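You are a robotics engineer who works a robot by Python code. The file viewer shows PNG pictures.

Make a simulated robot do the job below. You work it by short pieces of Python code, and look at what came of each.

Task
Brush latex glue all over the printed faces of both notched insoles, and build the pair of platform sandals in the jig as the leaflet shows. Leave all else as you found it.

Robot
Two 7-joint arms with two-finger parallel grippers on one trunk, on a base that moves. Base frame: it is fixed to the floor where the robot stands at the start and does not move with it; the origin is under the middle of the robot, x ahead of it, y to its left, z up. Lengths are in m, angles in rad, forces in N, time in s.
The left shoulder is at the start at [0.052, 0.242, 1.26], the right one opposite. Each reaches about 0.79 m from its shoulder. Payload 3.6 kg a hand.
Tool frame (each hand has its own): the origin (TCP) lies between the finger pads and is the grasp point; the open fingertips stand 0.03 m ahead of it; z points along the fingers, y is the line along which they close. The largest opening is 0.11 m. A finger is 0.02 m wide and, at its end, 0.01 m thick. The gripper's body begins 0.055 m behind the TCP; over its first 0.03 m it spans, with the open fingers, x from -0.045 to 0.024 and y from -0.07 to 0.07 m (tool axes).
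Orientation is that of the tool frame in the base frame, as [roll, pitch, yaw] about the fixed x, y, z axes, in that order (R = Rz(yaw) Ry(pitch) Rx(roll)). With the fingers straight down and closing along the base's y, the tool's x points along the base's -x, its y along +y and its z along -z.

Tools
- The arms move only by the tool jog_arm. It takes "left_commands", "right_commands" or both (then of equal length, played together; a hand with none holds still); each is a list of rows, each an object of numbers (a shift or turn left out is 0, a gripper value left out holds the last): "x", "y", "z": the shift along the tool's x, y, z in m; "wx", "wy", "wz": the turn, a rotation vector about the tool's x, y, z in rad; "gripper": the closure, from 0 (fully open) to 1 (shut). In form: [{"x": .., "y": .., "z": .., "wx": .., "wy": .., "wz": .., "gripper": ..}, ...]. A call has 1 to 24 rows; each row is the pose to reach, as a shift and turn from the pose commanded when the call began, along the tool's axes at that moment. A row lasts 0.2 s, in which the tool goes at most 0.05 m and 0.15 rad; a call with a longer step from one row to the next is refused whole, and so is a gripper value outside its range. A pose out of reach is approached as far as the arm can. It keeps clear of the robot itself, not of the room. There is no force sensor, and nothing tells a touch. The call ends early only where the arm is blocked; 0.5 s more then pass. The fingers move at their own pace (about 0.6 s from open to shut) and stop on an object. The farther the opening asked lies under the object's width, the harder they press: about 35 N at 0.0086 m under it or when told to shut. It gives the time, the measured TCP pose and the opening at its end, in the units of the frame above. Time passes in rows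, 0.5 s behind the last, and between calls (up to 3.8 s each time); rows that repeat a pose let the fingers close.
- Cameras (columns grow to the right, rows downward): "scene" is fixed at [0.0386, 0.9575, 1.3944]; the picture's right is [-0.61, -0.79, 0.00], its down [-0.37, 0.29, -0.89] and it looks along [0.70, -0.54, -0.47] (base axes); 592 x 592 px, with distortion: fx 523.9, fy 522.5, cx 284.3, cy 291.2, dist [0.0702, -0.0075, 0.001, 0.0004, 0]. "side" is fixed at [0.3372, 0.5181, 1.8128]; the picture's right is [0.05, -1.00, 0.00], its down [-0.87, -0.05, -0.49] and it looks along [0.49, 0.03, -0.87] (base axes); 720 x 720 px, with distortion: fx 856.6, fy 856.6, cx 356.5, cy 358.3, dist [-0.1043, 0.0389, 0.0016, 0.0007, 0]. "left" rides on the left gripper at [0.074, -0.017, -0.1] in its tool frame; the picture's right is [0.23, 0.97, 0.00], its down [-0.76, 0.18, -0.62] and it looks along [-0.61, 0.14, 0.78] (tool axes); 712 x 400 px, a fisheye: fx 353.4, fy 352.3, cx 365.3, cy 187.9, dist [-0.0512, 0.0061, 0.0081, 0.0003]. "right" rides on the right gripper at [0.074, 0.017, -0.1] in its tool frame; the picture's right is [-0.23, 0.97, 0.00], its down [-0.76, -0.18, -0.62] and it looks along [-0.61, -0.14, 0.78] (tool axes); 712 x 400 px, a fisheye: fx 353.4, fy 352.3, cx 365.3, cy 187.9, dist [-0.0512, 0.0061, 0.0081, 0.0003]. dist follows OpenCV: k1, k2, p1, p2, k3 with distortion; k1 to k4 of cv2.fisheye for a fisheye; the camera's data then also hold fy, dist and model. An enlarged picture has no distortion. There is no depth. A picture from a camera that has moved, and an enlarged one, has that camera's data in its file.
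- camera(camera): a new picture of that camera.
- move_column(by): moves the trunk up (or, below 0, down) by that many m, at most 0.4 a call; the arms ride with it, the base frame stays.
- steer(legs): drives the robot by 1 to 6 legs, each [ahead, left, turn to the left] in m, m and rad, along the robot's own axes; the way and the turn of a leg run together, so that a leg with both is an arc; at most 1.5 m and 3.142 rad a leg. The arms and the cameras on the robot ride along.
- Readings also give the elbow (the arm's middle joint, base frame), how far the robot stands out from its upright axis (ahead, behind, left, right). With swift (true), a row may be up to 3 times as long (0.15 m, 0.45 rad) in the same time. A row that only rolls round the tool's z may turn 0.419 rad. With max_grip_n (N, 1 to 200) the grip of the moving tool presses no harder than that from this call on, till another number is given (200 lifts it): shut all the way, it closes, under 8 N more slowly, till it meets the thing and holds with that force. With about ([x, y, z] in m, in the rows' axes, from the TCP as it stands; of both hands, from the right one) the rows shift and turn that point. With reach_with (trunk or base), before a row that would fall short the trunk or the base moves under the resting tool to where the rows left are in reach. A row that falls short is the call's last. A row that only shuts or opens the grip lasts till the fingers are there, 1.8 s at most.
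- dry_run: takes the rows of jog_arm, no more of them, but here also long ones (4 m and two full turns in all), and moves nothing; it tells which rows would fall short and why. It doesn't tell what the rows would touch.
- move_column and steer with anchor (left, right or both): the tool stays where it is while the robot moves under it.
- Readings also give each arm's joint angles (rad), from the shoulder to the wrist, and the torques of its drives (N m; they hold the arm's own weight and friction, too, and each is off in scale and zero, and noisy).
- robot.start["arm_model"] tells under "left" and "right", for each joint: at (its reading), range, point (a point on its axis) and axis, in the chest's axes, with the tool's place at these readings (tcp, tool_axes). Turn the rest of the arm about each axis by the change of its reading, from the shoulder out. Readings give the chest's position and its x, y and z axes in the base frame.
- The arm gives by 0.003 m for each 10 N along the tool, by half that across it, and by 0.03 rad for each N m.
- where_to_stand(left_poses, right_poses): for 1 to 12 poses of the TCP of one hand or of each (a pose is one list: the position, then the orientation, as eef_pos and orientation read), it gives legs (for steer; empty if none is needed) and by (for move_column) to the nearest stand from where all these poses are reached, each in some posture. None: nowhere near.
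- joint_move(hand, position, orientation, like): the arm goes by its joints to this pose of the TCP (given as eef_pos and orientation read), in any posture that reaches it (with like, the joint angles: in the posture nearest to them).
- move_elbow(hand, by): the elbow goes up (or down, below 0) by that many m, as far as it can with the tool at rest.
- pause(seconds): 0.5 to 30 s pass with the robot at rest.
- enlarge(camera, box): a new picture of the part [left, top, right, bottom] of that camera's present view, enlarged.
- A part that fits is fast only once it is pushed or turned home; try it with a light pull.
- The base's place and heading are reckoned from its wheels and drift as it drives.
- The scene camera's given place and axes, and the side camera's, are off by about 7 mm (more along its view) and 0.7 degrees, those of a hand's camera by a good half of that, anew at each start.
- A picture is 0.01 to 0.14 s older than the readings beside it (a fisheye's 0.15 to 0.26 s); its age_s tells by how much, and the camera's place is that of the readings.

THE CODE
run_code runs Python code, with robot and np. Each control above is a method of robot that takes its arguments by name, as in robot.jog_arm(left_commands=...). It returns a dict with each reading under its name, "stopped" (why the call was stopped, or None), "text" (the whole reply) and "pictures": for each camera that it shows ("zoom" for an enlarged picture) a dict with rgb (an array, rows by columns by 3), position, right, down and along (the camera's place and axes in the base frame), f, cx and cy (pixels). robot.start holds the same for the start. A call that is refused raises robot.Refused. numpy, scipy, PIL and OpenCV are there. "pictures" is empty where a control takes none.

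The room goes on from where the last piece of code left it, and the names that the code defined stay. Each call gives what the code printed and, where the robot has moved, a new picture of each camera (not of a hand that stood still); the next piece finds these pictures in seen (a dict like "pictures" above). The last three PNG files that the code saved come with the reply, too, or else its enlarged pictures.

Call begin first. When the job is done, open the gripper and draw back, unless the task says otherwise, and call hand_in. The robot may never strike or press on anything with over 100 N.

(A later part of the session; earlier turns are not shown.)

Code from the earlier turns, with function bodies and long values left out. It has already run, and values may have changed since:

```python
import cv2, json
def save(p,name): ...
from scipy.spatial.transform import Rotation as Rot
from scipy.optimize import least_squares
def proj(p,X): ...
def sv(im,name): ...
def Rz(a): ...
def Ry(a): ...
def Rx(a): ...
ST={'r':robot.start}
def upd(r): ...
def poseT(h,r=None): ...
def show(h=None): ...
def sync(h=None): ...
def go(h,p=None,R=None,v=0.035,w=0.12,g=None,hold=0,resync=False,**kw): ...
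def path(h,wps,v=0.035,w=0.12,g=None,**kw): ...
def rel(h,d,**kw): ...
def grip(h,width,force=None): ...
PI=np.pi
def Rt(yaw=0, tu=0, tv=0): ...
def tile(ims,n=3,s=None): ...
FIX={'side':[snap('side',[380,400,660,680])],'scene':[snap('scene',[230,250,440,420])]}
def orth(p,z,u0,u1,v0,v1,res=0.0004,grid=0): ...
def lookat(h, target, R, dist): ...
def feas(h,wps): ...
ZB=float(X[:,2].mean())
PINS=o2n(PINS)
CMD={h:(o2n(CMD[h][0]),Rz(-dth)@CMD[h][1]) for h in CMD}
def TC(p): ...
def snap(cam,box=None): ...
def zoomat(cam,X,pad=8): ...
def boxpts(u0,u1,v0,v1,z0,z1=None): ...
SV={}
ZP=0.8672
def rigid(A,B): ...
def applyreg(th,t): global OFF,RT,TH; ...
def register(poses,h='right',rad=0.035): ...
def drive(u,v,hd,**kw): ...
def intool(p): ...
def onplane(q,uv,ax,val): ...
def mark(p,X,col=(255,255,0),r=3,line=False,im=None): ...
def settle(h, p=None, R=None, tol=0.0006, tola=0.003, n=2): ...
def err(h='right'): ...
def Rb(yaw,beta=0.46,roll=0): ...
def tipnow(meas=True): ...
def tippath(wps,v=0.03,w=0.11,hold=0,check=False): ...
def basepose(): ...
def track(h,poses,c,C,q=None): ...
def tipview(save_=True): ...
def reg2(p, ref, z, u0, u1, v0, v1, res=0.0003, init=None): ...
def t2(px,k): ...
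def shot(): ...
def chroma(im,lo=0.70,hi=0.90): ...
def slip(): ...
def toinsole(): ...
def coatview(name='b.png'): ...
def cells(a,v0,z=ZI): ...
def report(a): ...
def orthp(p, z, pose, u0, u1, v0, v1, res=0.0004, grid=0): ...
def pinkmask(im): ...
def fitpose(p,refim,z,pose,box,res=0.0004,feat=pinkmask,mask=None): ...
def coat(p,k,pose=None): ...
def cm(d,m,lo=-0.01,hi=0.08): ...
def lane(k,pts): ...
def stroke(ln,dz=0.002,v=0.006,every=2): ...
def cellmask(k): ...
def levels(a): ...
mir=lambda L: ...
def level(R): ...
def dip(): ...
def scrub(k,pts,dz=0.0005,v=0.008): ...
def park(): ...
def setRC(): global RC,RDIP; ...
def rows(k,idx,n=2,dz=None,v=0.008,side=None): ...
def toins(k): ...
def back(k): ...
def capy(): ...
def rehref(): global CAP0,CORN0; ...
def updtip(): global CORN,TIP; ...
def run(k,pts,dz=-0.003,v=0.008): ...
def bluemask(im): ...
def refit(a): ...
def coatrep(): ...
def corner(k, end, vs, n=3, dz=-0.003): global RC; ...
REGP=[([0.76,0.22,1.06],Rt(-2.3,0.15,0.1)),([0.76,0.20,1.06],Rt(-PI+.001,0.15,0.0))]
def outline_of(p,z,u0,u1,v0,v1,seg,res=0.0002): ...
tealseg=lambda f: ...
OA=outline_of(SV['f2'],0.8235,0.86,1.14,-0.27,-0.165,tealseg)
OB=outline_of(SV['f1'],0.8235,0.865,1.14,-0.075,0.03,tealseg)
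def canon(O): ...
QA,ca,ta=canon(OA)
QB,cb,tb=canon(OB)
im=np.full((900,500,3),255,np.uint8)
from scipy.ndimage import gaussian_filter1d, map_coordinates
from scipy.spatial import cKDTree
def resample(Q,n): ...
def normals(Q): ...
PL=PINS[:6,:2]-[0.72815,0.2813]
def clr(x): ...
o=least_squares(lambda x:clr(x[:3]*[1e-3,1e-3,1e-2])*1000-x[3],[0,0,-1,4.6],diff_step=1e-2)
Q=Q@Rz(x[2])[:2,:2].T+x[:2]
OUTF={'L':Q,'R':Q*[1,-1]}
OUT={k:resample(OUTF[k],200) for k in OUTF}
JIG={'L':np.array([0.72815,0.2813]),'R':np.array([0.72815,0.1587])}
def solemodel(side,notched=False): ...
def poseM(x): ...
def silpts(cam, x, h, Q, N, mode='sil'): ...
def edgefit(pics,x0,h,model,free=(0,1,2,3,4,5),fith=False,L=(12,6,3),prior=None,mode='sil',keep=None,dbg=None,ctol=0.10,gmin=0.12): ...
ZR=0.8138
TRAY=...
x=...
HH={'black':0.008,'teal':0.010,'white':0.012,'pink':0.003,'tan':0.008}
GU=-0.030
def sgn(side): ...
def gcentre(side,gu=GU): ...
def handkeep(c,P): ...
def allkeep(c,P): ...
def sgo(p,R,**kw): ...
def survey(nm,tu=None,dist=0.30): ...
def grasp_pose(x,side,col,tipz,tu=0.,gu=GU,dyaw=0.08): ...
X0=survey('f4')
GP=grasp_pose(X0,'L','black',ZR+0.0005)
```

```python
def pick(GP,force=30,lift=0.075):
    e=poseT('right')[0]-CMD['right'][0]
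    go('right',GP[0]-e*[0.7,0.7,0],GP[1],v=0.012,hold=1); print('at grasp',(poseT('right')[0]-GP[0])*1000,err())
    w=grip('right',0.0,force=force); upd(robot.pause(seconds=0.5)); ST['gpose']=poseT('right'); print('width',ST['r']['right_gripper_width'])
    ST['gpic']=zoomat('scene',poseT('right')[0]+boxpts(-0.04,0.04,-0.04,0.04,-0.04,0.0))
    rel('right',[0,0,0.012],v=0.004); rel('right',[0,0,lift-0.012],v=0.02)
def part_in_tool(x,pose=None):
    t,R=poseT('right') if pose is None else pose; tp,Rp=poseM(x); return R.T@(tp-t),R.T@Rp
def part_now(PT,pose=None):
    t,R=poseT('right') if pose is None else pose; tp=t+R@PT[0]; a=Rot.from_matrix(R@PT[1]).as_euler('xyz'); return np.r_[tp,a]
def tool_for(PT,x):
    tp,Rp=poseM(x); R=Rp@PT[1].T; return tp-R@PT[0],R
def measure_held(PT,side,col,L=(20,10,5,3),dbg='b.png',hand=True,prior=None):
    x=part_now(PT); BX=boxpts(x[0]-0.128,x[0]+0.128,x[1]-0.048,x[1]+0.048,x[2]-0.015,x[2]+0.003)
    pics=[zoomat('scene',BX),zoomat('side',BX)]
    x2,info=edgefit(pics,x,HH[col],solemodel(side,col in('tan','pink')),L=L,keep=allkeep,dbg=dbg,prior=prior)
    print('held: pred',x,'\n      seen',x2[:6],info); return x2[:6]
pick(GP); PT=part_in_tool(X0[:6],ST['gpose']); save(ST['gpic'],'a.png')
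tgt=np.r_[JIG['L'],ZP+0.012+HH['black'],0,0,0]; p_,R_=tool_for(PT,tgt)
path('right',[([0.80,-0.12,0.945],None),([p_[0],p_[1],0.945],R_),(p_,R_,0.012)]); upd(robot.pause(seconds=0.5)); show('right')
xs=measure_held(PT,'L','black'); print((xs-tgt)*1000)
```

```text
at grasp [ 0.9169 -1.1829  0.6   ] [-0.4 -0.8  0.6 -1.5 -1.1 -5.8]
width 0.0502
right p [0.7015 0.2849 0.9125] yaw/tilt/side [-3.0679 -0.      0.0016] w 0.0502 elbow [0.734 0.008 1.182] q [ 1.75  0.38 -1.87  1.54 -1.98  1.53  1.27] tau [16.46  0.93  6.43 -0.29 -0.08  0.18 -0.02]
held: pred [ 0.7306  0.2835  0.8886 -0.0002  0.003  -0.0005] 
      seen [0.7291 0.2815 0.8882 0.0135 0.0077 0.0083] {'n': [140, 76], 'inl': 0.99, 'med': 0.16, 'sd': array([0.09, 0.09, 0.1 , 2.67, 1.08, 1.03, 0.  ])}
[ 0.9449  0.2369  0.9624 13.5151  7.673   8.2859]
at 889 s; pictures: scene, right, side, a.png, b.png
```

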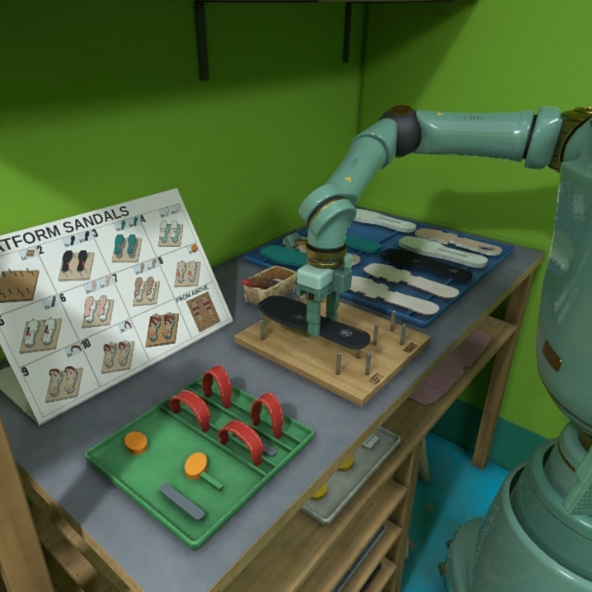

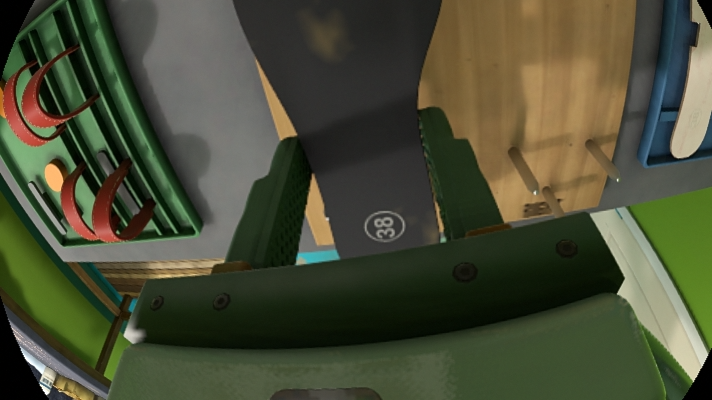

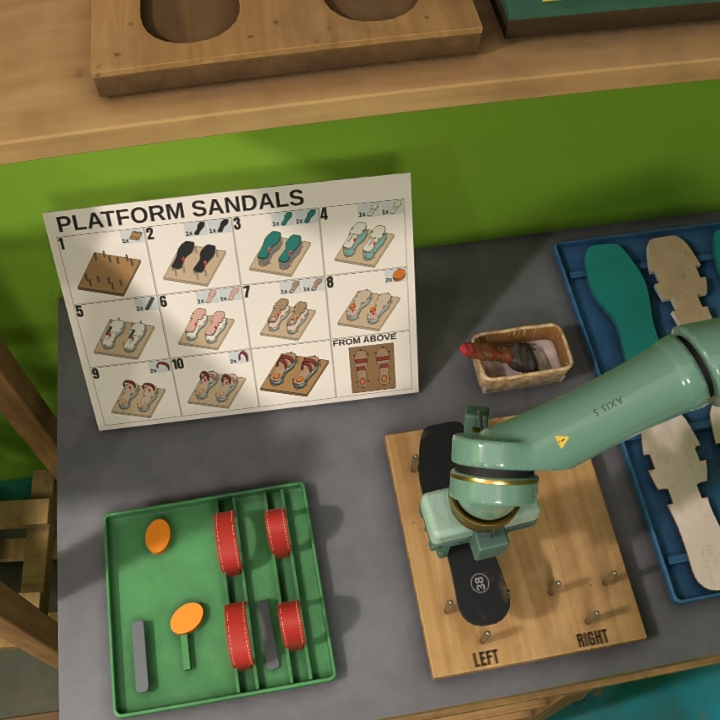

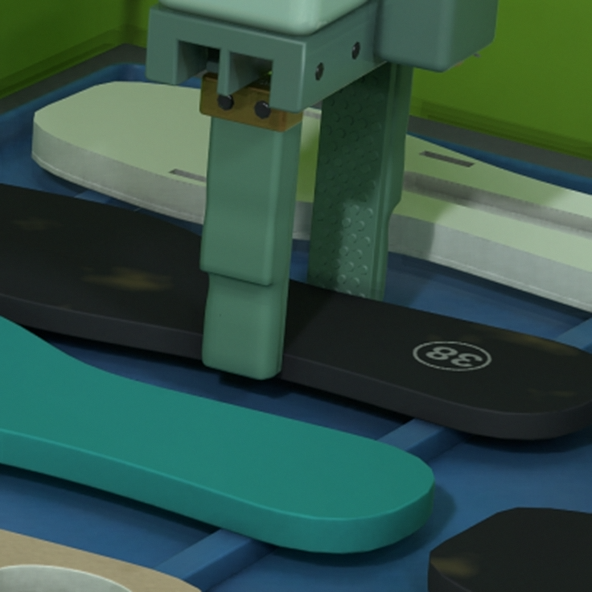

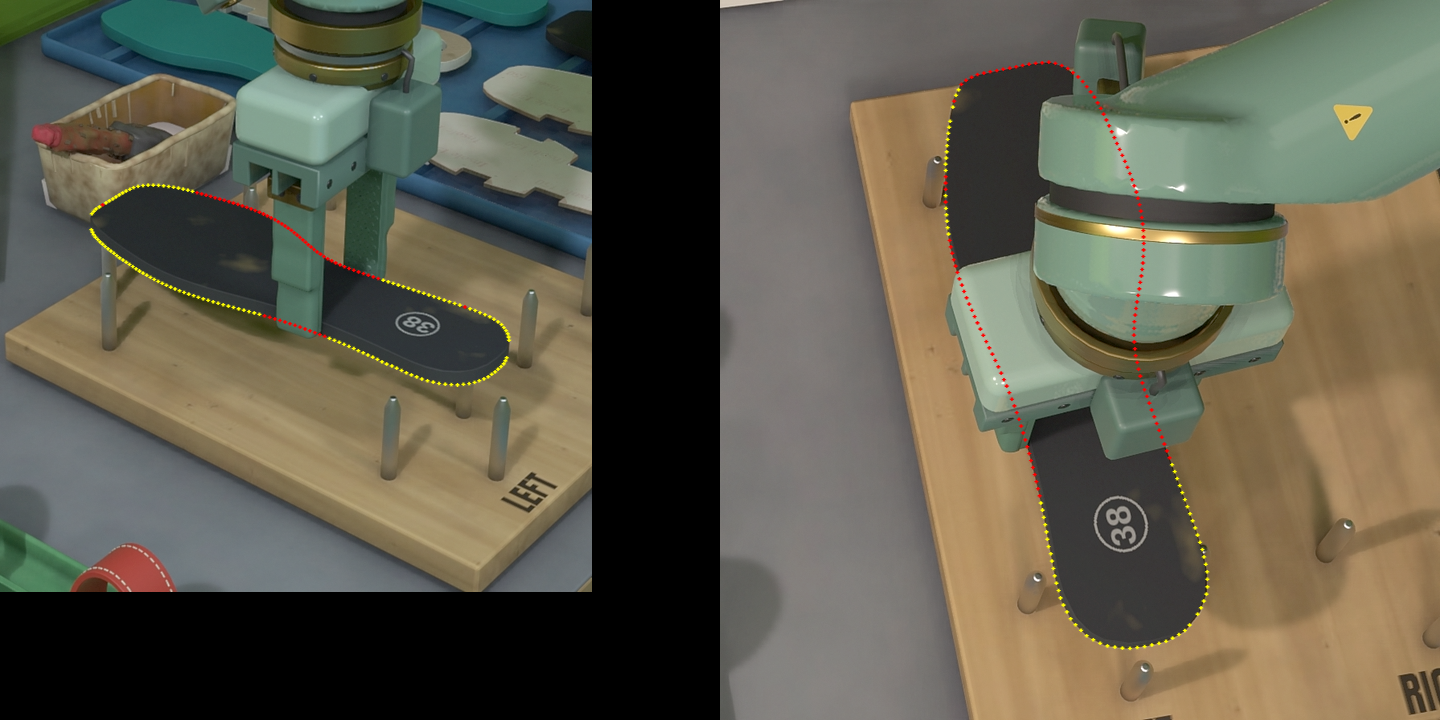

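```python
out=[]
for c in('scene','side'):
    p=FIX[c][0]; uv=proj(TC(p),PINS); im=cv2.resize(p['rgb'],None,fx=4,fy=4,interpolation=cv2.INTER_CUBIC); row=[]
    for x,y in (uv+0.5)*4-0.5:
        cv2.circle(im,(int(round(x)),int(round(y))),2,(255,0,0),-1); pad=cv2.copyMakeBorder(im,60,60,60,60,0); row.append(pad[int(y)+10:int(y)+110,int(x)+10:int(x)+110])
    out.append(np.hstack(row))
sv(np.vstack(out),'a.png')
def servo(PT,tgt,side,col,n=3,tolp=0.0007,tola=0.005,L=(12,6,3),flat=True,xs=None):
    for i in range(n+1):
        if xs is None: xs=measure_held(PT,side,col,L=L)
        PT=part_in_tool(xs); e=xs-tgt; print('  error',(e*1000).round(1))
        ends=max(abs(e[1]+0.09*e[5]),abs(e[1]-0.09*e[5]),abs(e[0]))
        if (ends<tolp and abs(e[4])<0.012) or i==n: break
        pm,Rm=poseT('right'); g=tgt.copy(); g[3]=xs[3]*0.5
        p_,R_=tool_for(PT,g); pc,Rc=CMD['right']
        go('right',pc+(p_-pm),R_@Rm.T@Rc,hold=1); upd(robot.pause(seconds=0.5)); xs=None
    return PT,xs
tgt=np.r_[JIG['L'],ZP+0.003+HH['black'],0,0,0]
PT,xs=servo(PT,tgt,'L','black',xs=xs)
```

```text
error [ 0.9  0.2 10.  13.5  7.7  8.3]
held: pred [0.7291 0.2807 0.8778 0.0067 0.0042 0.0022] 
      seen [ 0.7277  0.2799  0.8783  0.0053  0.004  -0.0023] {'n': [138, 61], 'inl': 0.97, 'med': 0.15, 'sd': array([0.09, 0.13, 0.11, 2.95, 1.15, 1.52, 0.  ])}
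  error [-0.4 -1.4  0.1  5.3  4.  -2.3]
held: pred [ 0.7265  0.2806  0.8773  0.0052 -0.0081 -0.0043] 
      seen [ 0.7279  0.2811  0.8782  0.0043 -0.0072 -0.0018] {'n': [140, 62], 'inl': 0.99, 'med': 0.15, 'sd': array([0.09, 0.14, 0.12, 2.96, 1.26, 1.62, 0.  ])}
  error [-0.2 -0.2 -0.   4.3 -7.2 -1.8]
at 891 s; pictures: scene, right, side, a.png, b.png
```

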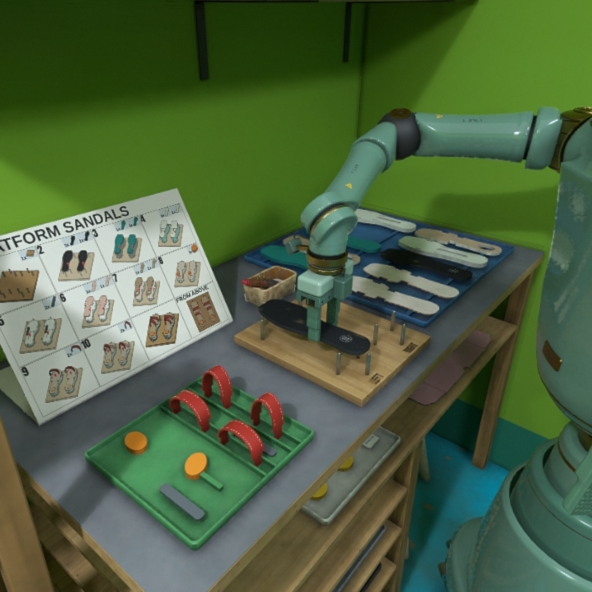

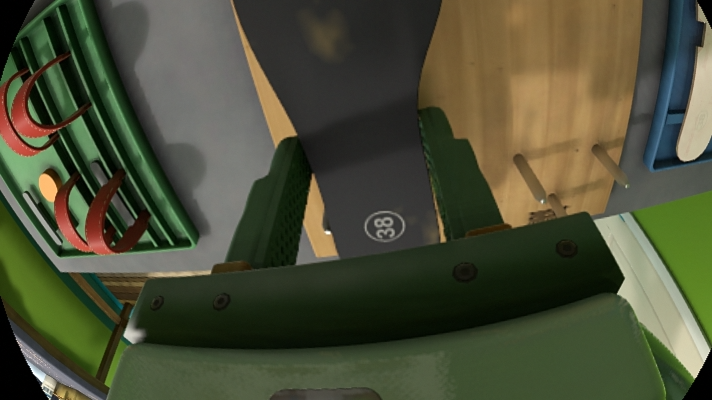

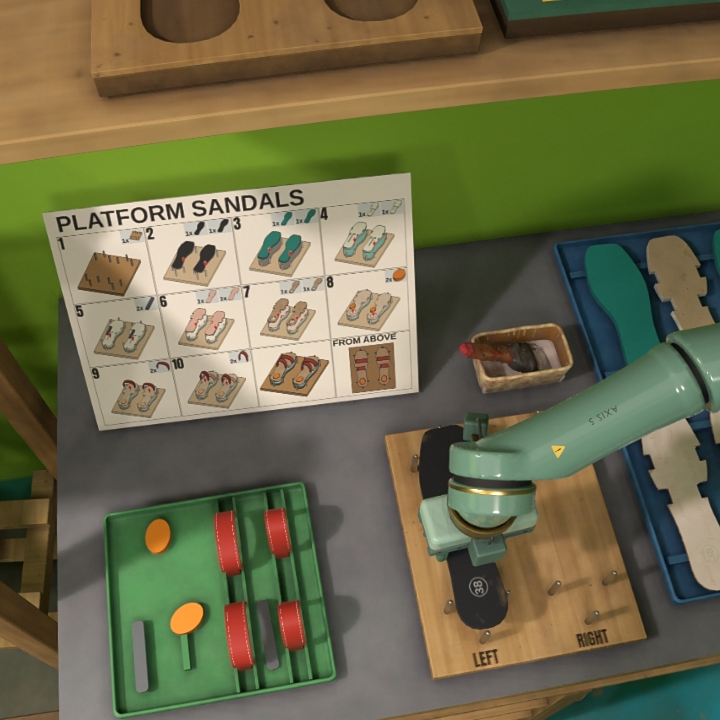

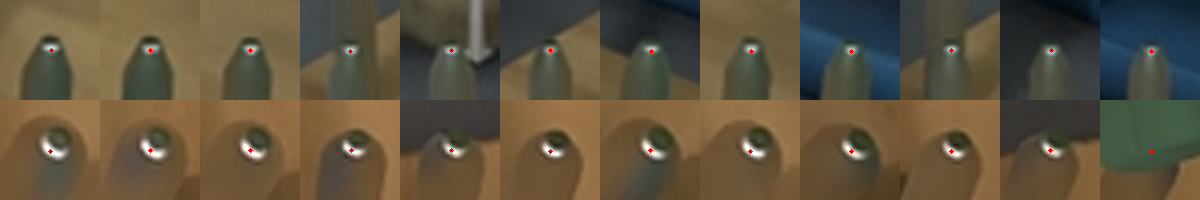

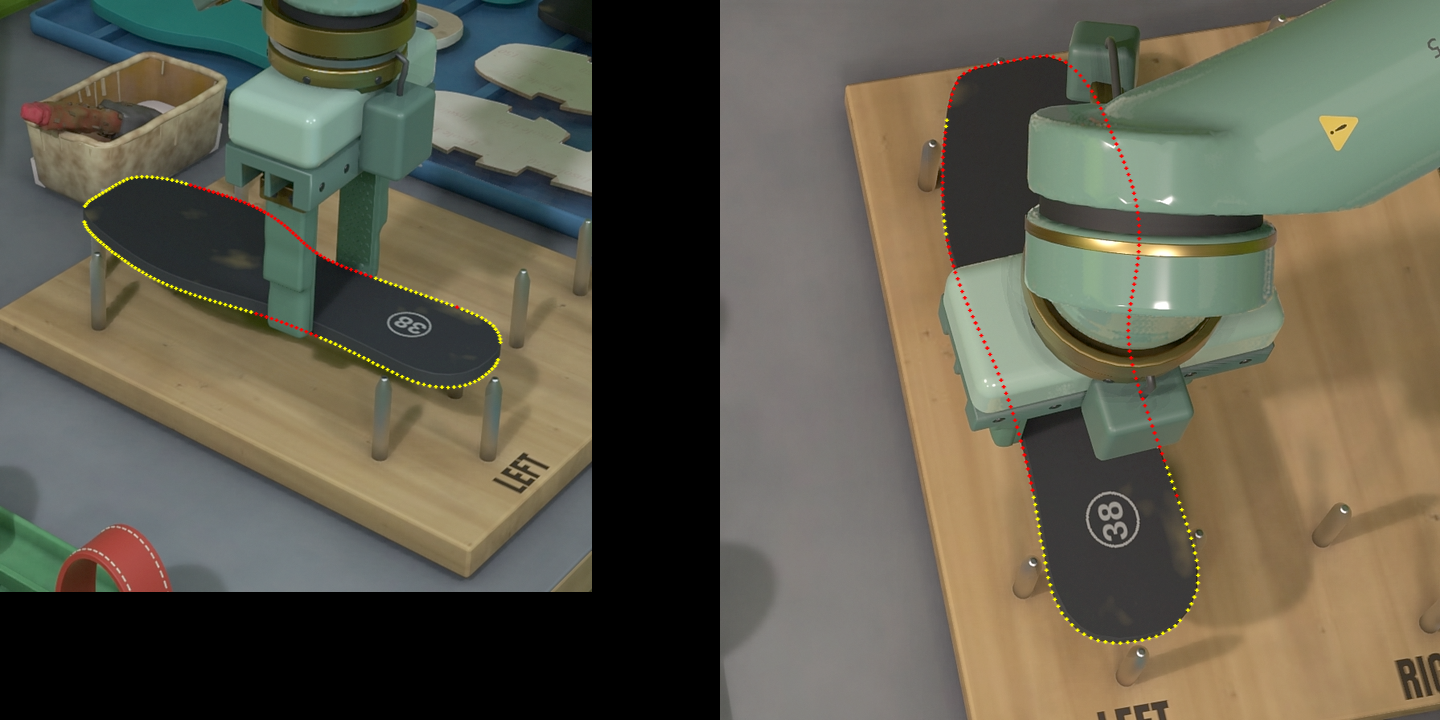

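```python
def lower_to(PT,xs,ztop,side,col,v=0.005):
    rel('right',[0,0,ztop-xs[2]],v=v,hold=1); upd(robot.pause(seconds=0.5)); xs=measure_held(PT,side,col,L=(10,5,3)); print('   tau',np.round(ST['r']['right_joint torques'],1)); return part_in_tool(xs),xs
PT,xs=lower_to(PT,xs,0.858,'L','black')
tgt=np.r_[JIG['L'],ZB+HH['black']+0.004,0,0,0]
PT,xs=servo(PT,tgt,'L','black',xs=xs,n=2)
t,R=poseT('right'); print('fingertip z',(t+R@[0,0,0.03])[2],'sole bottom',xs[2]-HH['black'])
```

```text
held: pred [ 0.7281  0.2796  0.8581  0.0041 -0.0052 -0.0048] 
      seen [0.7282 0.2853 0.8654 0.0035 0.017  0.0558] {'n': [116, 58], 'inl': 0.56, 'med': 0.85, 'sd': array([0.17, 0.17, 0.21, 5.13, 2.17, 1.98, 0.  ])}
   tau [15.3 -0.6  5.8  0.9  0.2  0.4 -0.1]
  error [ 0.1  4.  30.2  3.5 17.  55.8]
held: pred [ 0.7268  0.2844  0.8389  0.0116 -0.009   0.028 ] 
      seen [ 0.7282  0.28    0.8318 -0.0082 -0.0015 -0.0129] {'n': [129, 80], 'inl': 0.9, 'med': 0.17, 'sd': array([0.11, 0.07, 0.1 , 2.89, 1.11, 0.85, 0.  ])}
  error [  0.   -1.3  -3.4  -8.2  -1.5 -12.9]
held: pred [ 0.7282  0.2798  0.8318 -0.0062  0.0016 -0.0118] 
      seen [ 0.7281  0.2799  0.8319 -0.0084 -0.0007 -0.0113] {'n': [130, 79], 'inl': 0.9, 'med': 0.16, 'sd': array([0.11, 0.07, 0.1 , 2.85, 1.1 , 0.86, 0.  ])}
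  error [ -0.   -1.4  -3.4  -8.4  -0.7 -11.3]
fingertip z 0.8236194431657311 sole bottom 0.8238617862530611
at 895 s; pictures: scene, right, side, b.png
```

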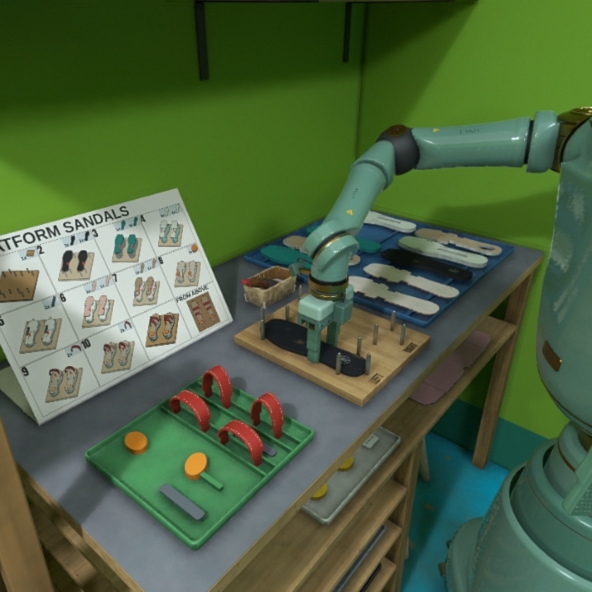

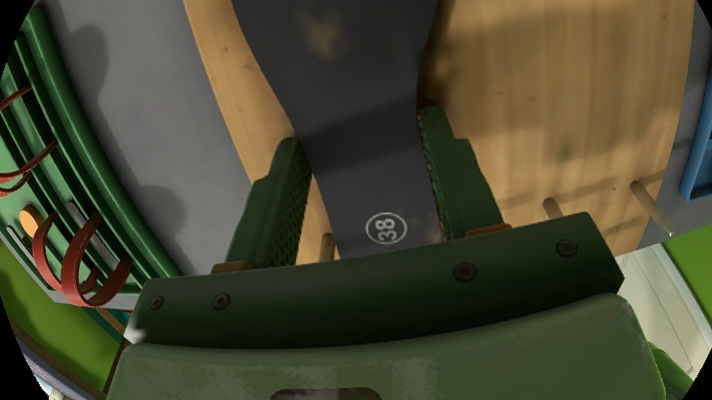

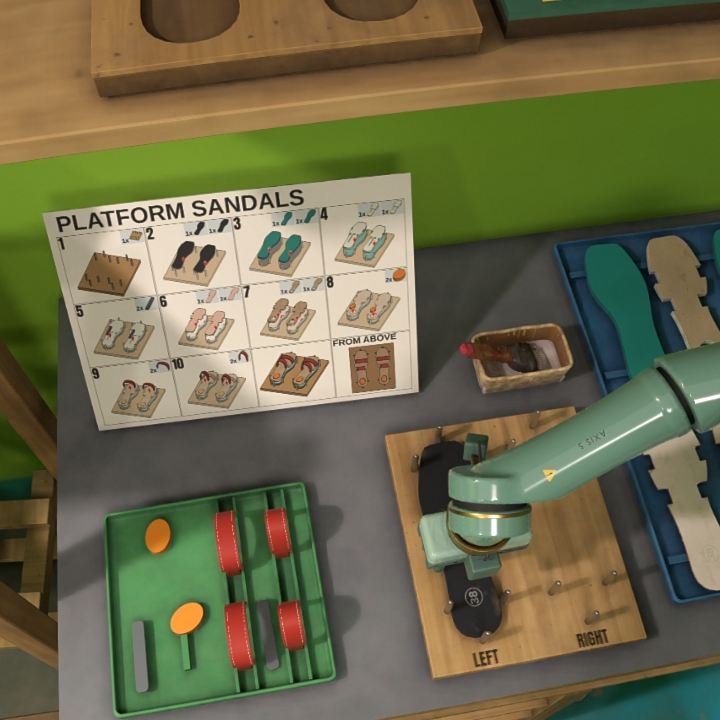

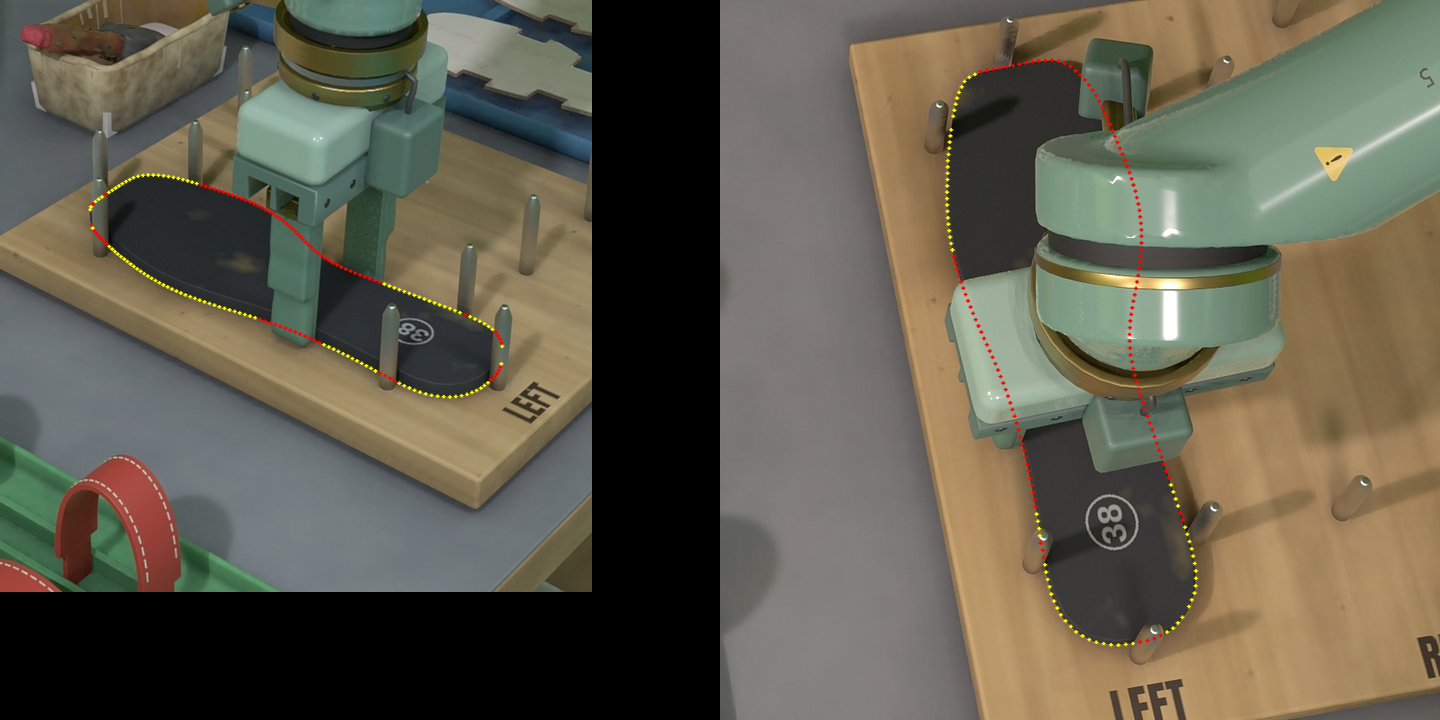

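```python
print(err(),np.round(ST['r']['right_joint torques'],1))
print(grip('right',0.064)); print(err()); sync('right'); rel('right',[0,0,0.03],v=0.01); rel('right',[0,0,0.04])
def clear(): go('right',[0.74,-0.08,0.97],Rt(PI,0.0,0))
clear()
def jigcheck():
    p=snap('side',[380,400,660,680]); q=FIX['side'][0]; out=[]
    for (u_,v_) in[(0.585,0.283),(0.585,0.161),(0.858,0.219)]:
        d,c=reg2(p,q,ZB,u_-0.009,u_+0.009,v_-0.018,v_+0.018,0.0002); out.append(((d*1000).round(2).tolist(),round(c,2)))
    print('jig shift mm',out)
def seated(side,col,ztop,dbg='b.png',mode='top'):
    x=np.r_[JIG[side],ztop,0,0,0]; BX=boxpts(x[0]-0.128,x[0]+0.128,x[1]-0.048,x[1]+0.048,ZB,0.87)
    pics=[zoomat('scene',BX),zoomat('side',BX)]; ST['seat']=pics
    x2,info=edgefit(pics,x,HH[col],solemodel(side,col in('tan','pink')),L=(6,4,3),keep=allkeep,dbg=dbg,mode=mode,prior=[.003,.003,.003,.02,.02,.02,.001])
    print('seated',side,col,'error mm/mrad',((x2[:6]-x)*1000).round(1),info); return x2
jigcheck(); seated('L','black',ZB+0.008,mode='sil')
```

```text
[ 0.7  0.6  0.4 10.3 -6.1 10.6] [14.7  1.9  4.7  0.8  0.6  1.4  0.2]
0.0642
[ 1.7 -0.8  1.  -2.9 -3.5  3.2]
jig shift mm [([-0.019999999552965164, -0.0], 0.98), ([0.0, -0.0], 0.97), ([-0.009999999776482582, -0.0], 0.96)]
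seated L black error mm/mrad [ 0.1 -1.5 -0.3 17.9  1.  -9.8] {'n': [189, 198], 'inl': 0.95, 'med': 0.17, 'sd': array([0.09, 0.05, 0.08, 2.17, 1.05, 0.71, 0.  ])}
at 900 s; pictures: scene, right, side, b.png
```

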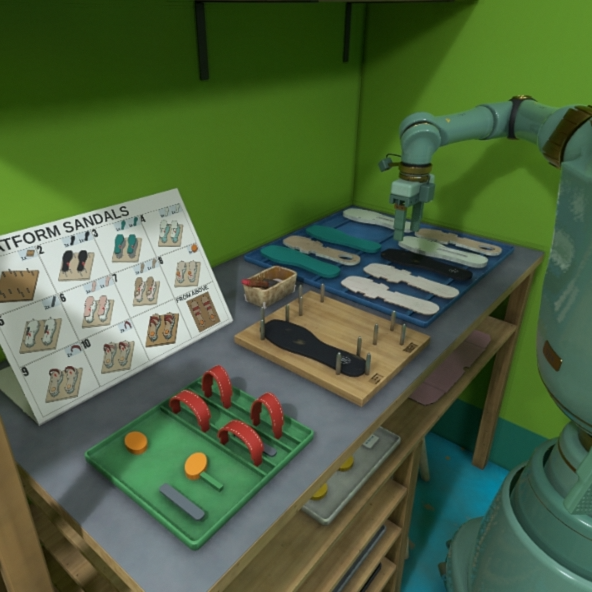

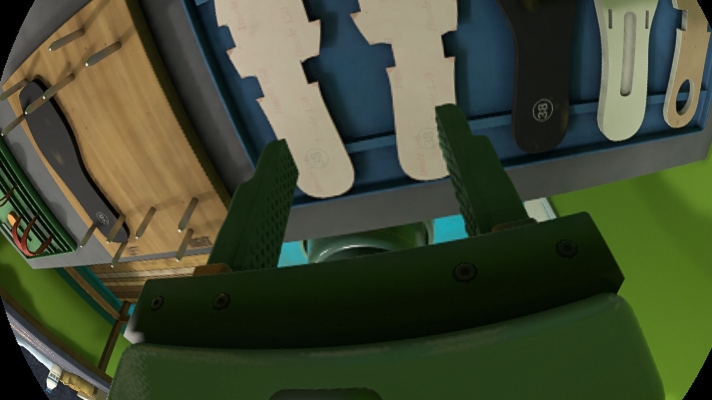

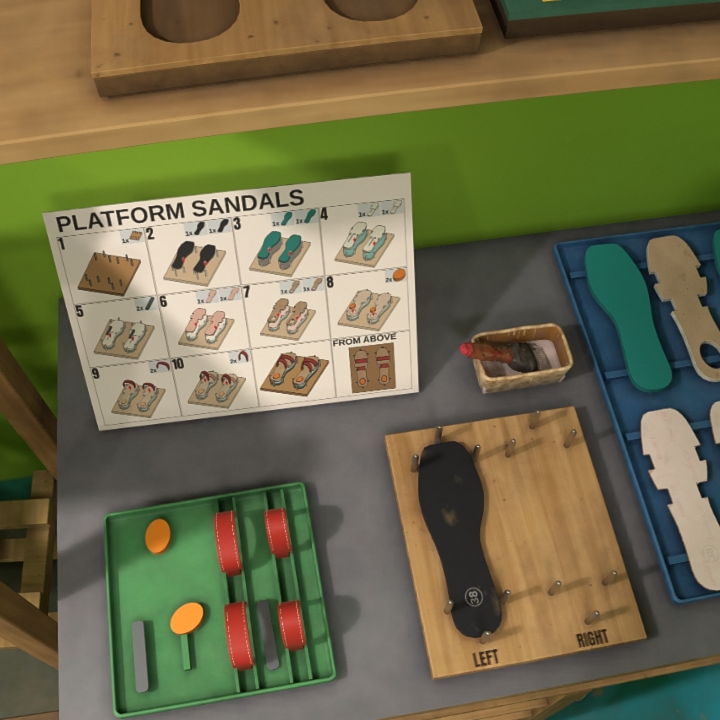

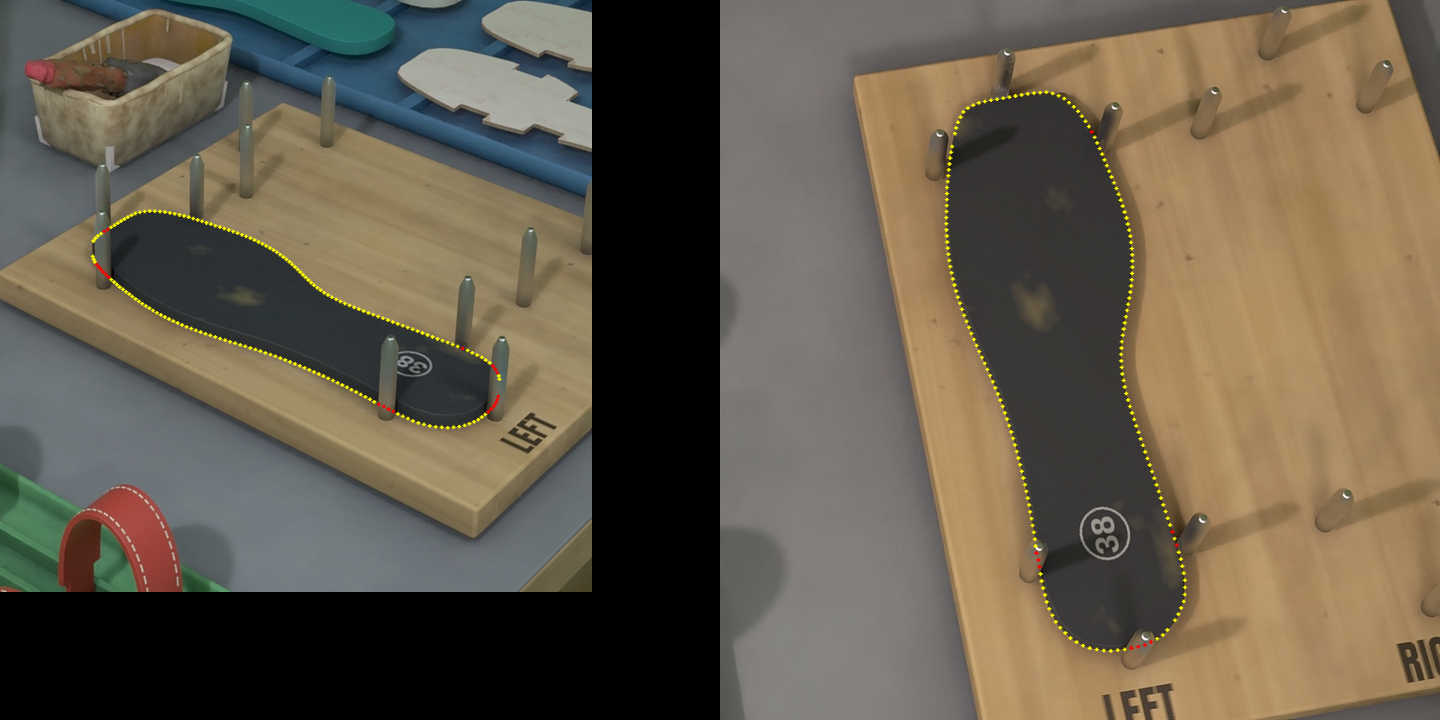

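```python
def measure_held(PT,side,col,L=(6,4,3),dbg='b.png',first=False):
    x=part_now(PT); BX=boxpts(x[0]-0.128,x[0]+0.128,x[1]-0.048,x[1]+0.048,x[2]-0.015,x[2]+0.003)
    pics=[zoomat('scene',BX),zoomat('side',BX)]; ST['held']=pics; best=None
    for LL in ([(5,3,3),(10,6,3),(18,10,5,3)] if first else [(4,3,2),(7,4,3)]):
        x2,info=edgefit(pics,x,HH[col],solemodel(side,col in('tan','pink')),L=LL,keep=allkeep,prior=None if first else [.002,.002,.002,.015,.015,.015,.001])
        sc=info['inl']*sum(info['n'])
        if best is None or sc>best[0]*1.03: best=(sc,x2,info)
    x2,info=edgefit(pics,best[1][:6],HH[col],solemodel(side,col in('tan','pink')),L=(2.5,),keep=allkeep,dbg=dbg)
    d=x2[:6]-x; print('held: seen',x2[:6],'vs pred',(d*1000).round(1),info['n'],info['inl'],info['med'])
    lim=[.005,.005,.005,.08,.05,.04] if first else [.003,.003,.003,.04,.02,.02]
    if info['inl']<0.75 or (np.abs(d)>lim).any(): raise RuntimeError('doubtful fit')
    return x2[:6]
def servo(PT,tgt,side,col,n=3,tolp=0.0007,xs=None):
    for i in range(n+1):
        if xs is None: xs=measure_held(PT,side,col)
        PT=part_in_tool(xs); e=xs-tgt; print('  error',(e*1000).round(1))
        ends=max(abs(e[1]+0.09*e[5]),abs(e[1]-0.09*e[5]),abs(e[0]))
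        if (ends<tolp and abs(e[4])<0.012 and abs(e[2])<0.002) or i==n: break
        pm,Rm=poseT('right'); g=tgt.copy(); g[3]=xs[3]*0.6; g[4]=xs[4]*0.3; g[5]=xs[5]*0.2; g[:2]+=e[:2]*0.15
        p_,R_=tool_for(PT,g); pc,Rc=CMD['right']
        go('right',pc+(p_-pm),R_@Rm.T@Rc,v=0.006,hold=1); upd(robot.pause(seconds=0.5)); xs=None
    return PT,xs
def seat_release(PT,xs,zseat,side,col,press=0.0015,openw=0.060):
    rel('right',[0,0,zseat-xs[2]-press],v=0.002,hold=1); print('pressed',err(),np.round(ST['r']['right_joint torques'],1))
    grip('right',openw); upd(robot.pause(seconds=0.5)); rel('right',[0,0,0.02],v=0.006); rel('right',[0,0,0.05],v=0.025)
XS=np.r_[JIG['L']+[0.0001,-0.0015],ZB+0.008,0,0,-0.0098]
GP=grasp_pose(XS,'L','black',ZB+0.0015)
path('right',[([GP[0][0],GP[0][1],0.97],GP[1]),(GP[0]+[0,0,0.02],GP[1],0.02)]); upd(robot.pause(seconds=0.5))
e=poseT('right')[0]-CMD['right'][0]; go('right',GP[0]-e*[0.7,0.7,0.7],GP[1],v=0.006,hold=1); print((poseT('right')[0]-GP[0])*1000)
print(grip('right',0.0,force=30)); PT=part_in_tool(XS); rel('right',[0,0,0.003],v=0.002,hold=1)
xs=measure_held(PT,'L','black',first=True)
PT,xs=servo(PT,np.r_[JIG['L'],ZB+0.008+0.003,0,0,0],'L','black',xs=xs)
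seat_release(PT,xs,ZB+0.008,'L','black'); clear(); seated('L','black',ZB+0.008,mode='sil')
```

```text
[ 0.2769 -0.5134  1.6842]
0.0502
held: seen [ 0.729   0.2791  0.8329  0.0154  0.0026 -0.0044] vs pred [-0.3 -1.7 -0.2 17.6  2.8  5.4] [129, 69] 0.89 0.2
  error [ 0.8 -2.2 -1.3 15.4  2.6 -4.4]
held: seen [ 0.7282  0.2813  0.8346  0.0071 -0.0024  0.0047] vs pred [ 0.9  1.3 -0.3 -2.5 -1.6 -0.9] [132, 73] 0.9 0.25
  error [ 0.  -0.   0.4  7.1 -2.4  4.7]
pressed [-1.1  2.1  0.1  6.8  1.9 -4.1] [14.4  1.   4.6  0.4  0.   0.3 -0.1]
seated L black error mm/mrad [ 0.1  0.  -0.3 17.5  1.2  2.3] {'n': [192, 196], 'inl': 0.94, 'med': 0.18, 'sd': array([0.09, 0.05, 0.08, 2.17, 1.07, 0.75, 0.  ])}
at 915 s; pictures: scene, right, side, b.png
```

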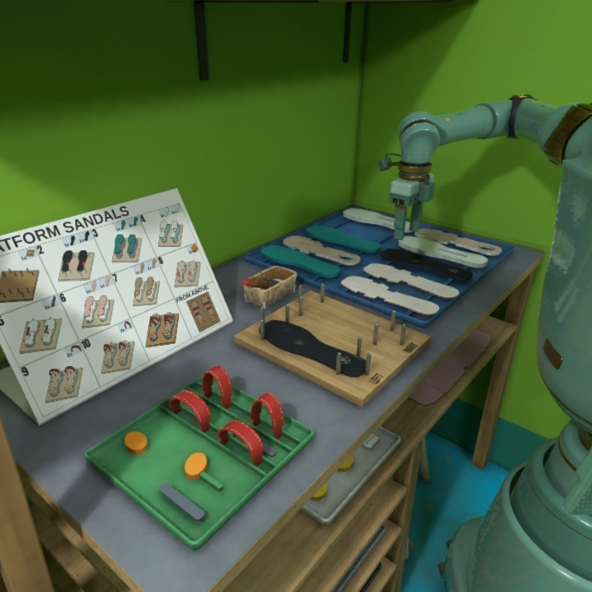

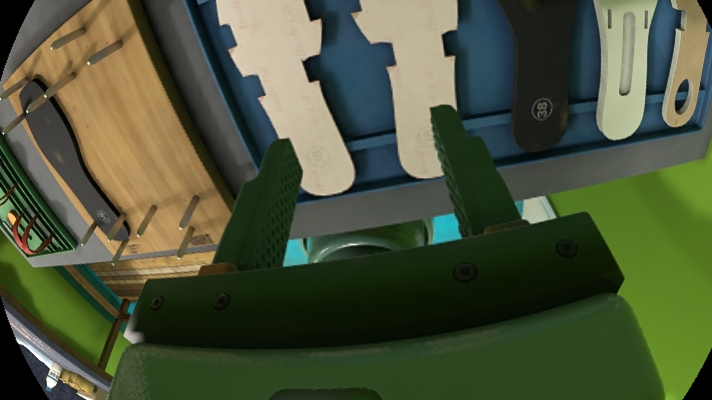

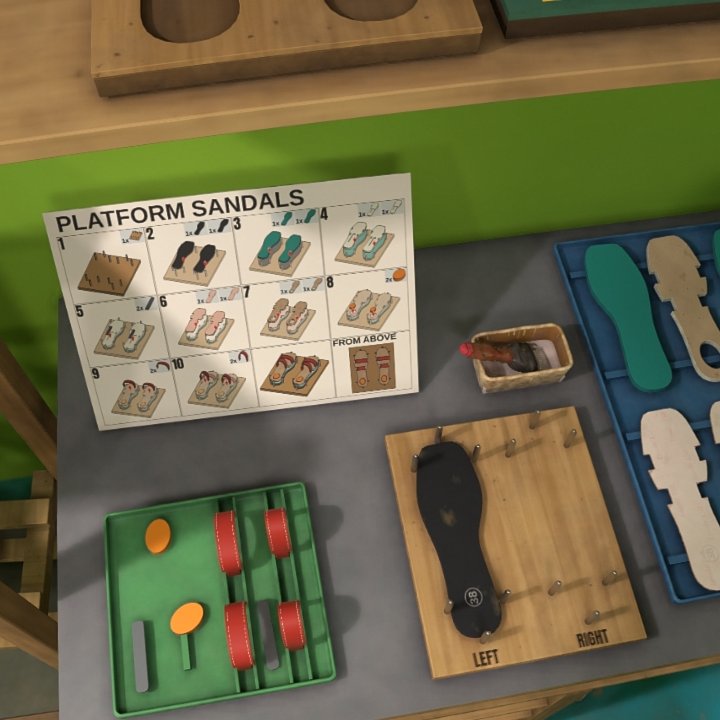

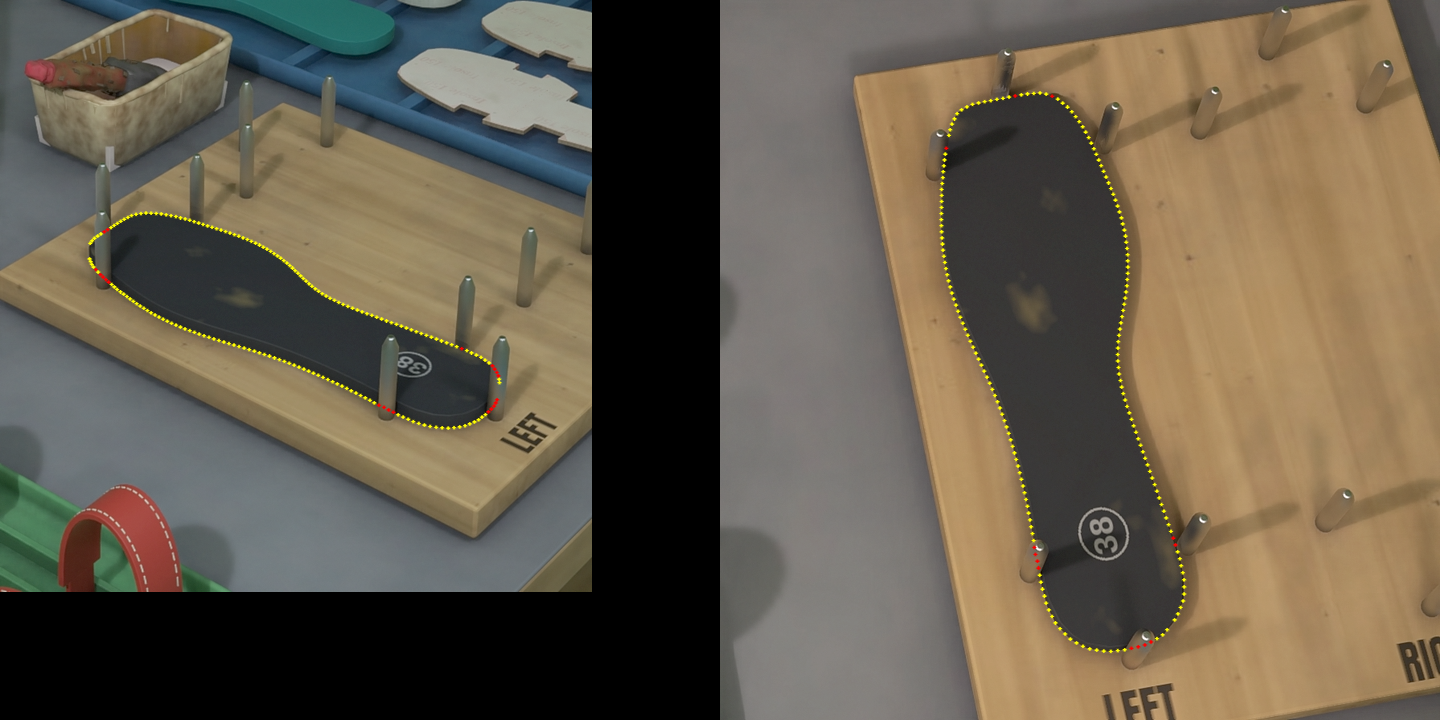

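```python
SEAT={'black':ZB+0.008,'teal':ZB+0.018,'white':ZB+0.030,'pink':ZB+0.033,'tan':ZB+0.041}
def fetch(nm,tipoff=0.0012,tu=0.,x=None,force=30):
    col,side=TRAY[nm][:2]
    x=survey(nm) if x is None else x
    zb=float(np.clip(x[2]-HH[col],ZR-0.002,ZR+0.001))*0.5+ZR*0.5
    GP=grasp_pose(x,side,col,zb+tipoff,tu)
    grip('right',0.066); sgo(GP[0]+[0,0,0.03],GP[1],hold=1)
    pick(GP,force); PT=part_in_tool(x[:6],ST['gpose']); save(ST['gpic'],'c.png')
    if not 0.044<ST['r']['right_gripper_width']<0.054: raise RuntimeError('odd width')
    tgt=np.r_[JIG[side],ZP+0.012+HH[col],0,0,0]; p_,R_=tool_for(PT,tgt); p0=CMD['right'][0]; zc=max(0.945,p_[2]+0.02)
    wps=[([p0[0]-0.02,p0[1],zc],None),([min(p0[0]-0.02,0.78),max(p0[1],-0.12),zc],None),([p_[0],p_[1],zc],R_),(p_,R_,0.012)]
    if not feas('right',[(w[0],CMD['right'][1] if w[1] is None else w[1]) for w in wps]): raise RuntimeError('way')
    path('right',wps); upd(robot.pause(seconds=0.5))
    xs=measure_held(PT,side,col,first=True); PT=part_in_tool(xs)
    t,R=poseT('right'); print('fingertips above sole bottom',round(((t+R@[0,0,0.03])[2]-(xs[2]-HH[col]))*1000,1))
    PT,xs=servo(PT,np.r_[JIG[side],ZP+0.004+HH[col],0,0,0],side,col,xs=xs)
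    return PT,xs
def place(PT,xs,side,col,press=0.0015,gap=0.004):
    zt=SEAT[col]+gap
    if xs[2]-zt>0.022:
        PT,xs=lower_to(PT,xs,(xs[2]+zt)/2,side,col)
    PT,xs=servo(PT,np.r_[JIG[side],zt,0,0,0],side,col,xs=xs)
    seat_release(PT,xs,SEAT[col],side,col,press); clear(); return seated(side,col,SEAT[col],mode='sil' if col=='black' else 'top')
def lower_to(PT,xs,ztop,side,col,v=0.005):
    rel('right',[0,0,ztop-xs[2]],v=v,hold=1); upd(robot.pause(seconds=0.5)); xs=measure_held(PT,side,col); return part_in_tool(xs),xs
PT,xs=fetch('n3')
```

```text
n3 black R top pose [ 0.743  -0.2163  0.8229  0.0001] bottom 0.8149 {'n': [168], 'inl': 0.91, 'med': 0.21, 'sd': array([0.17, 0.04, 0.22, 0.  , 0.  , 0.59, 0.  ])}
right p [ 0.7688 -0.2309  0.9945] yaw/tilt/side [ 3.1367 -0.097  -0.0046] w 0.1096 elbow [ 0.515 -0.402  1.139] q [ 2.05  2.09 -1.76  2.16 -2.4   2.05  0.04] tau [ 0.25 -3.52  5.87  0.85 -0.15  0.1  -0.05]
at grasp [-1.8672 -0.7906 -2.2   ] [-4.4  0.8 -2.2  2.   4.9 -6.4]
width 0.0499
held: seen [ 0.7247  0.1593  0.8831  0.0154  0.0065 -0.0164] vs pred [ -2.1  -0.3  -2.1  13.1   3.7 -14.5] [159, 103] 0.98 0.2
fingertips above sole bottom 0.4
  error [ -3.4   0.6   3.9  15.4   6.5 -16.4]
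held: seen [ 0.7277  0.1596  0.8806  0.0093  0.0018 -0.0074] vs pred [ 1.2 -2.2 -0.5  1.7  2.8 -1. ] [155, 100] 0.99 0.18
  error [-0.4  0.9  1.4  9.3  1.8 -7.4]
held: seen [0.7293 0.1586 0.8799 0.0091 0.0029 0.0013] vs pred [-1.5  1.   1.4  0.6 -1.9  1.8] [158, 101] 0.98 0.17
  error [ 1.1 -0.1  0.7  9.1  2.9  1.3]
held: seen [ 0.7287  0.1584  0.8784  0.0021 -0.0016  0.0013] vs pred [ 0.8  0.6 -1.  -0.8 -1.  -1. ] [156, 101] 0.98 0.18
  error [ 0.6 -0.3 -0.8  2.1 -1.6  1.3]
at 933 s; pictures: scene, right, side, a.png, c.png, b.png
```

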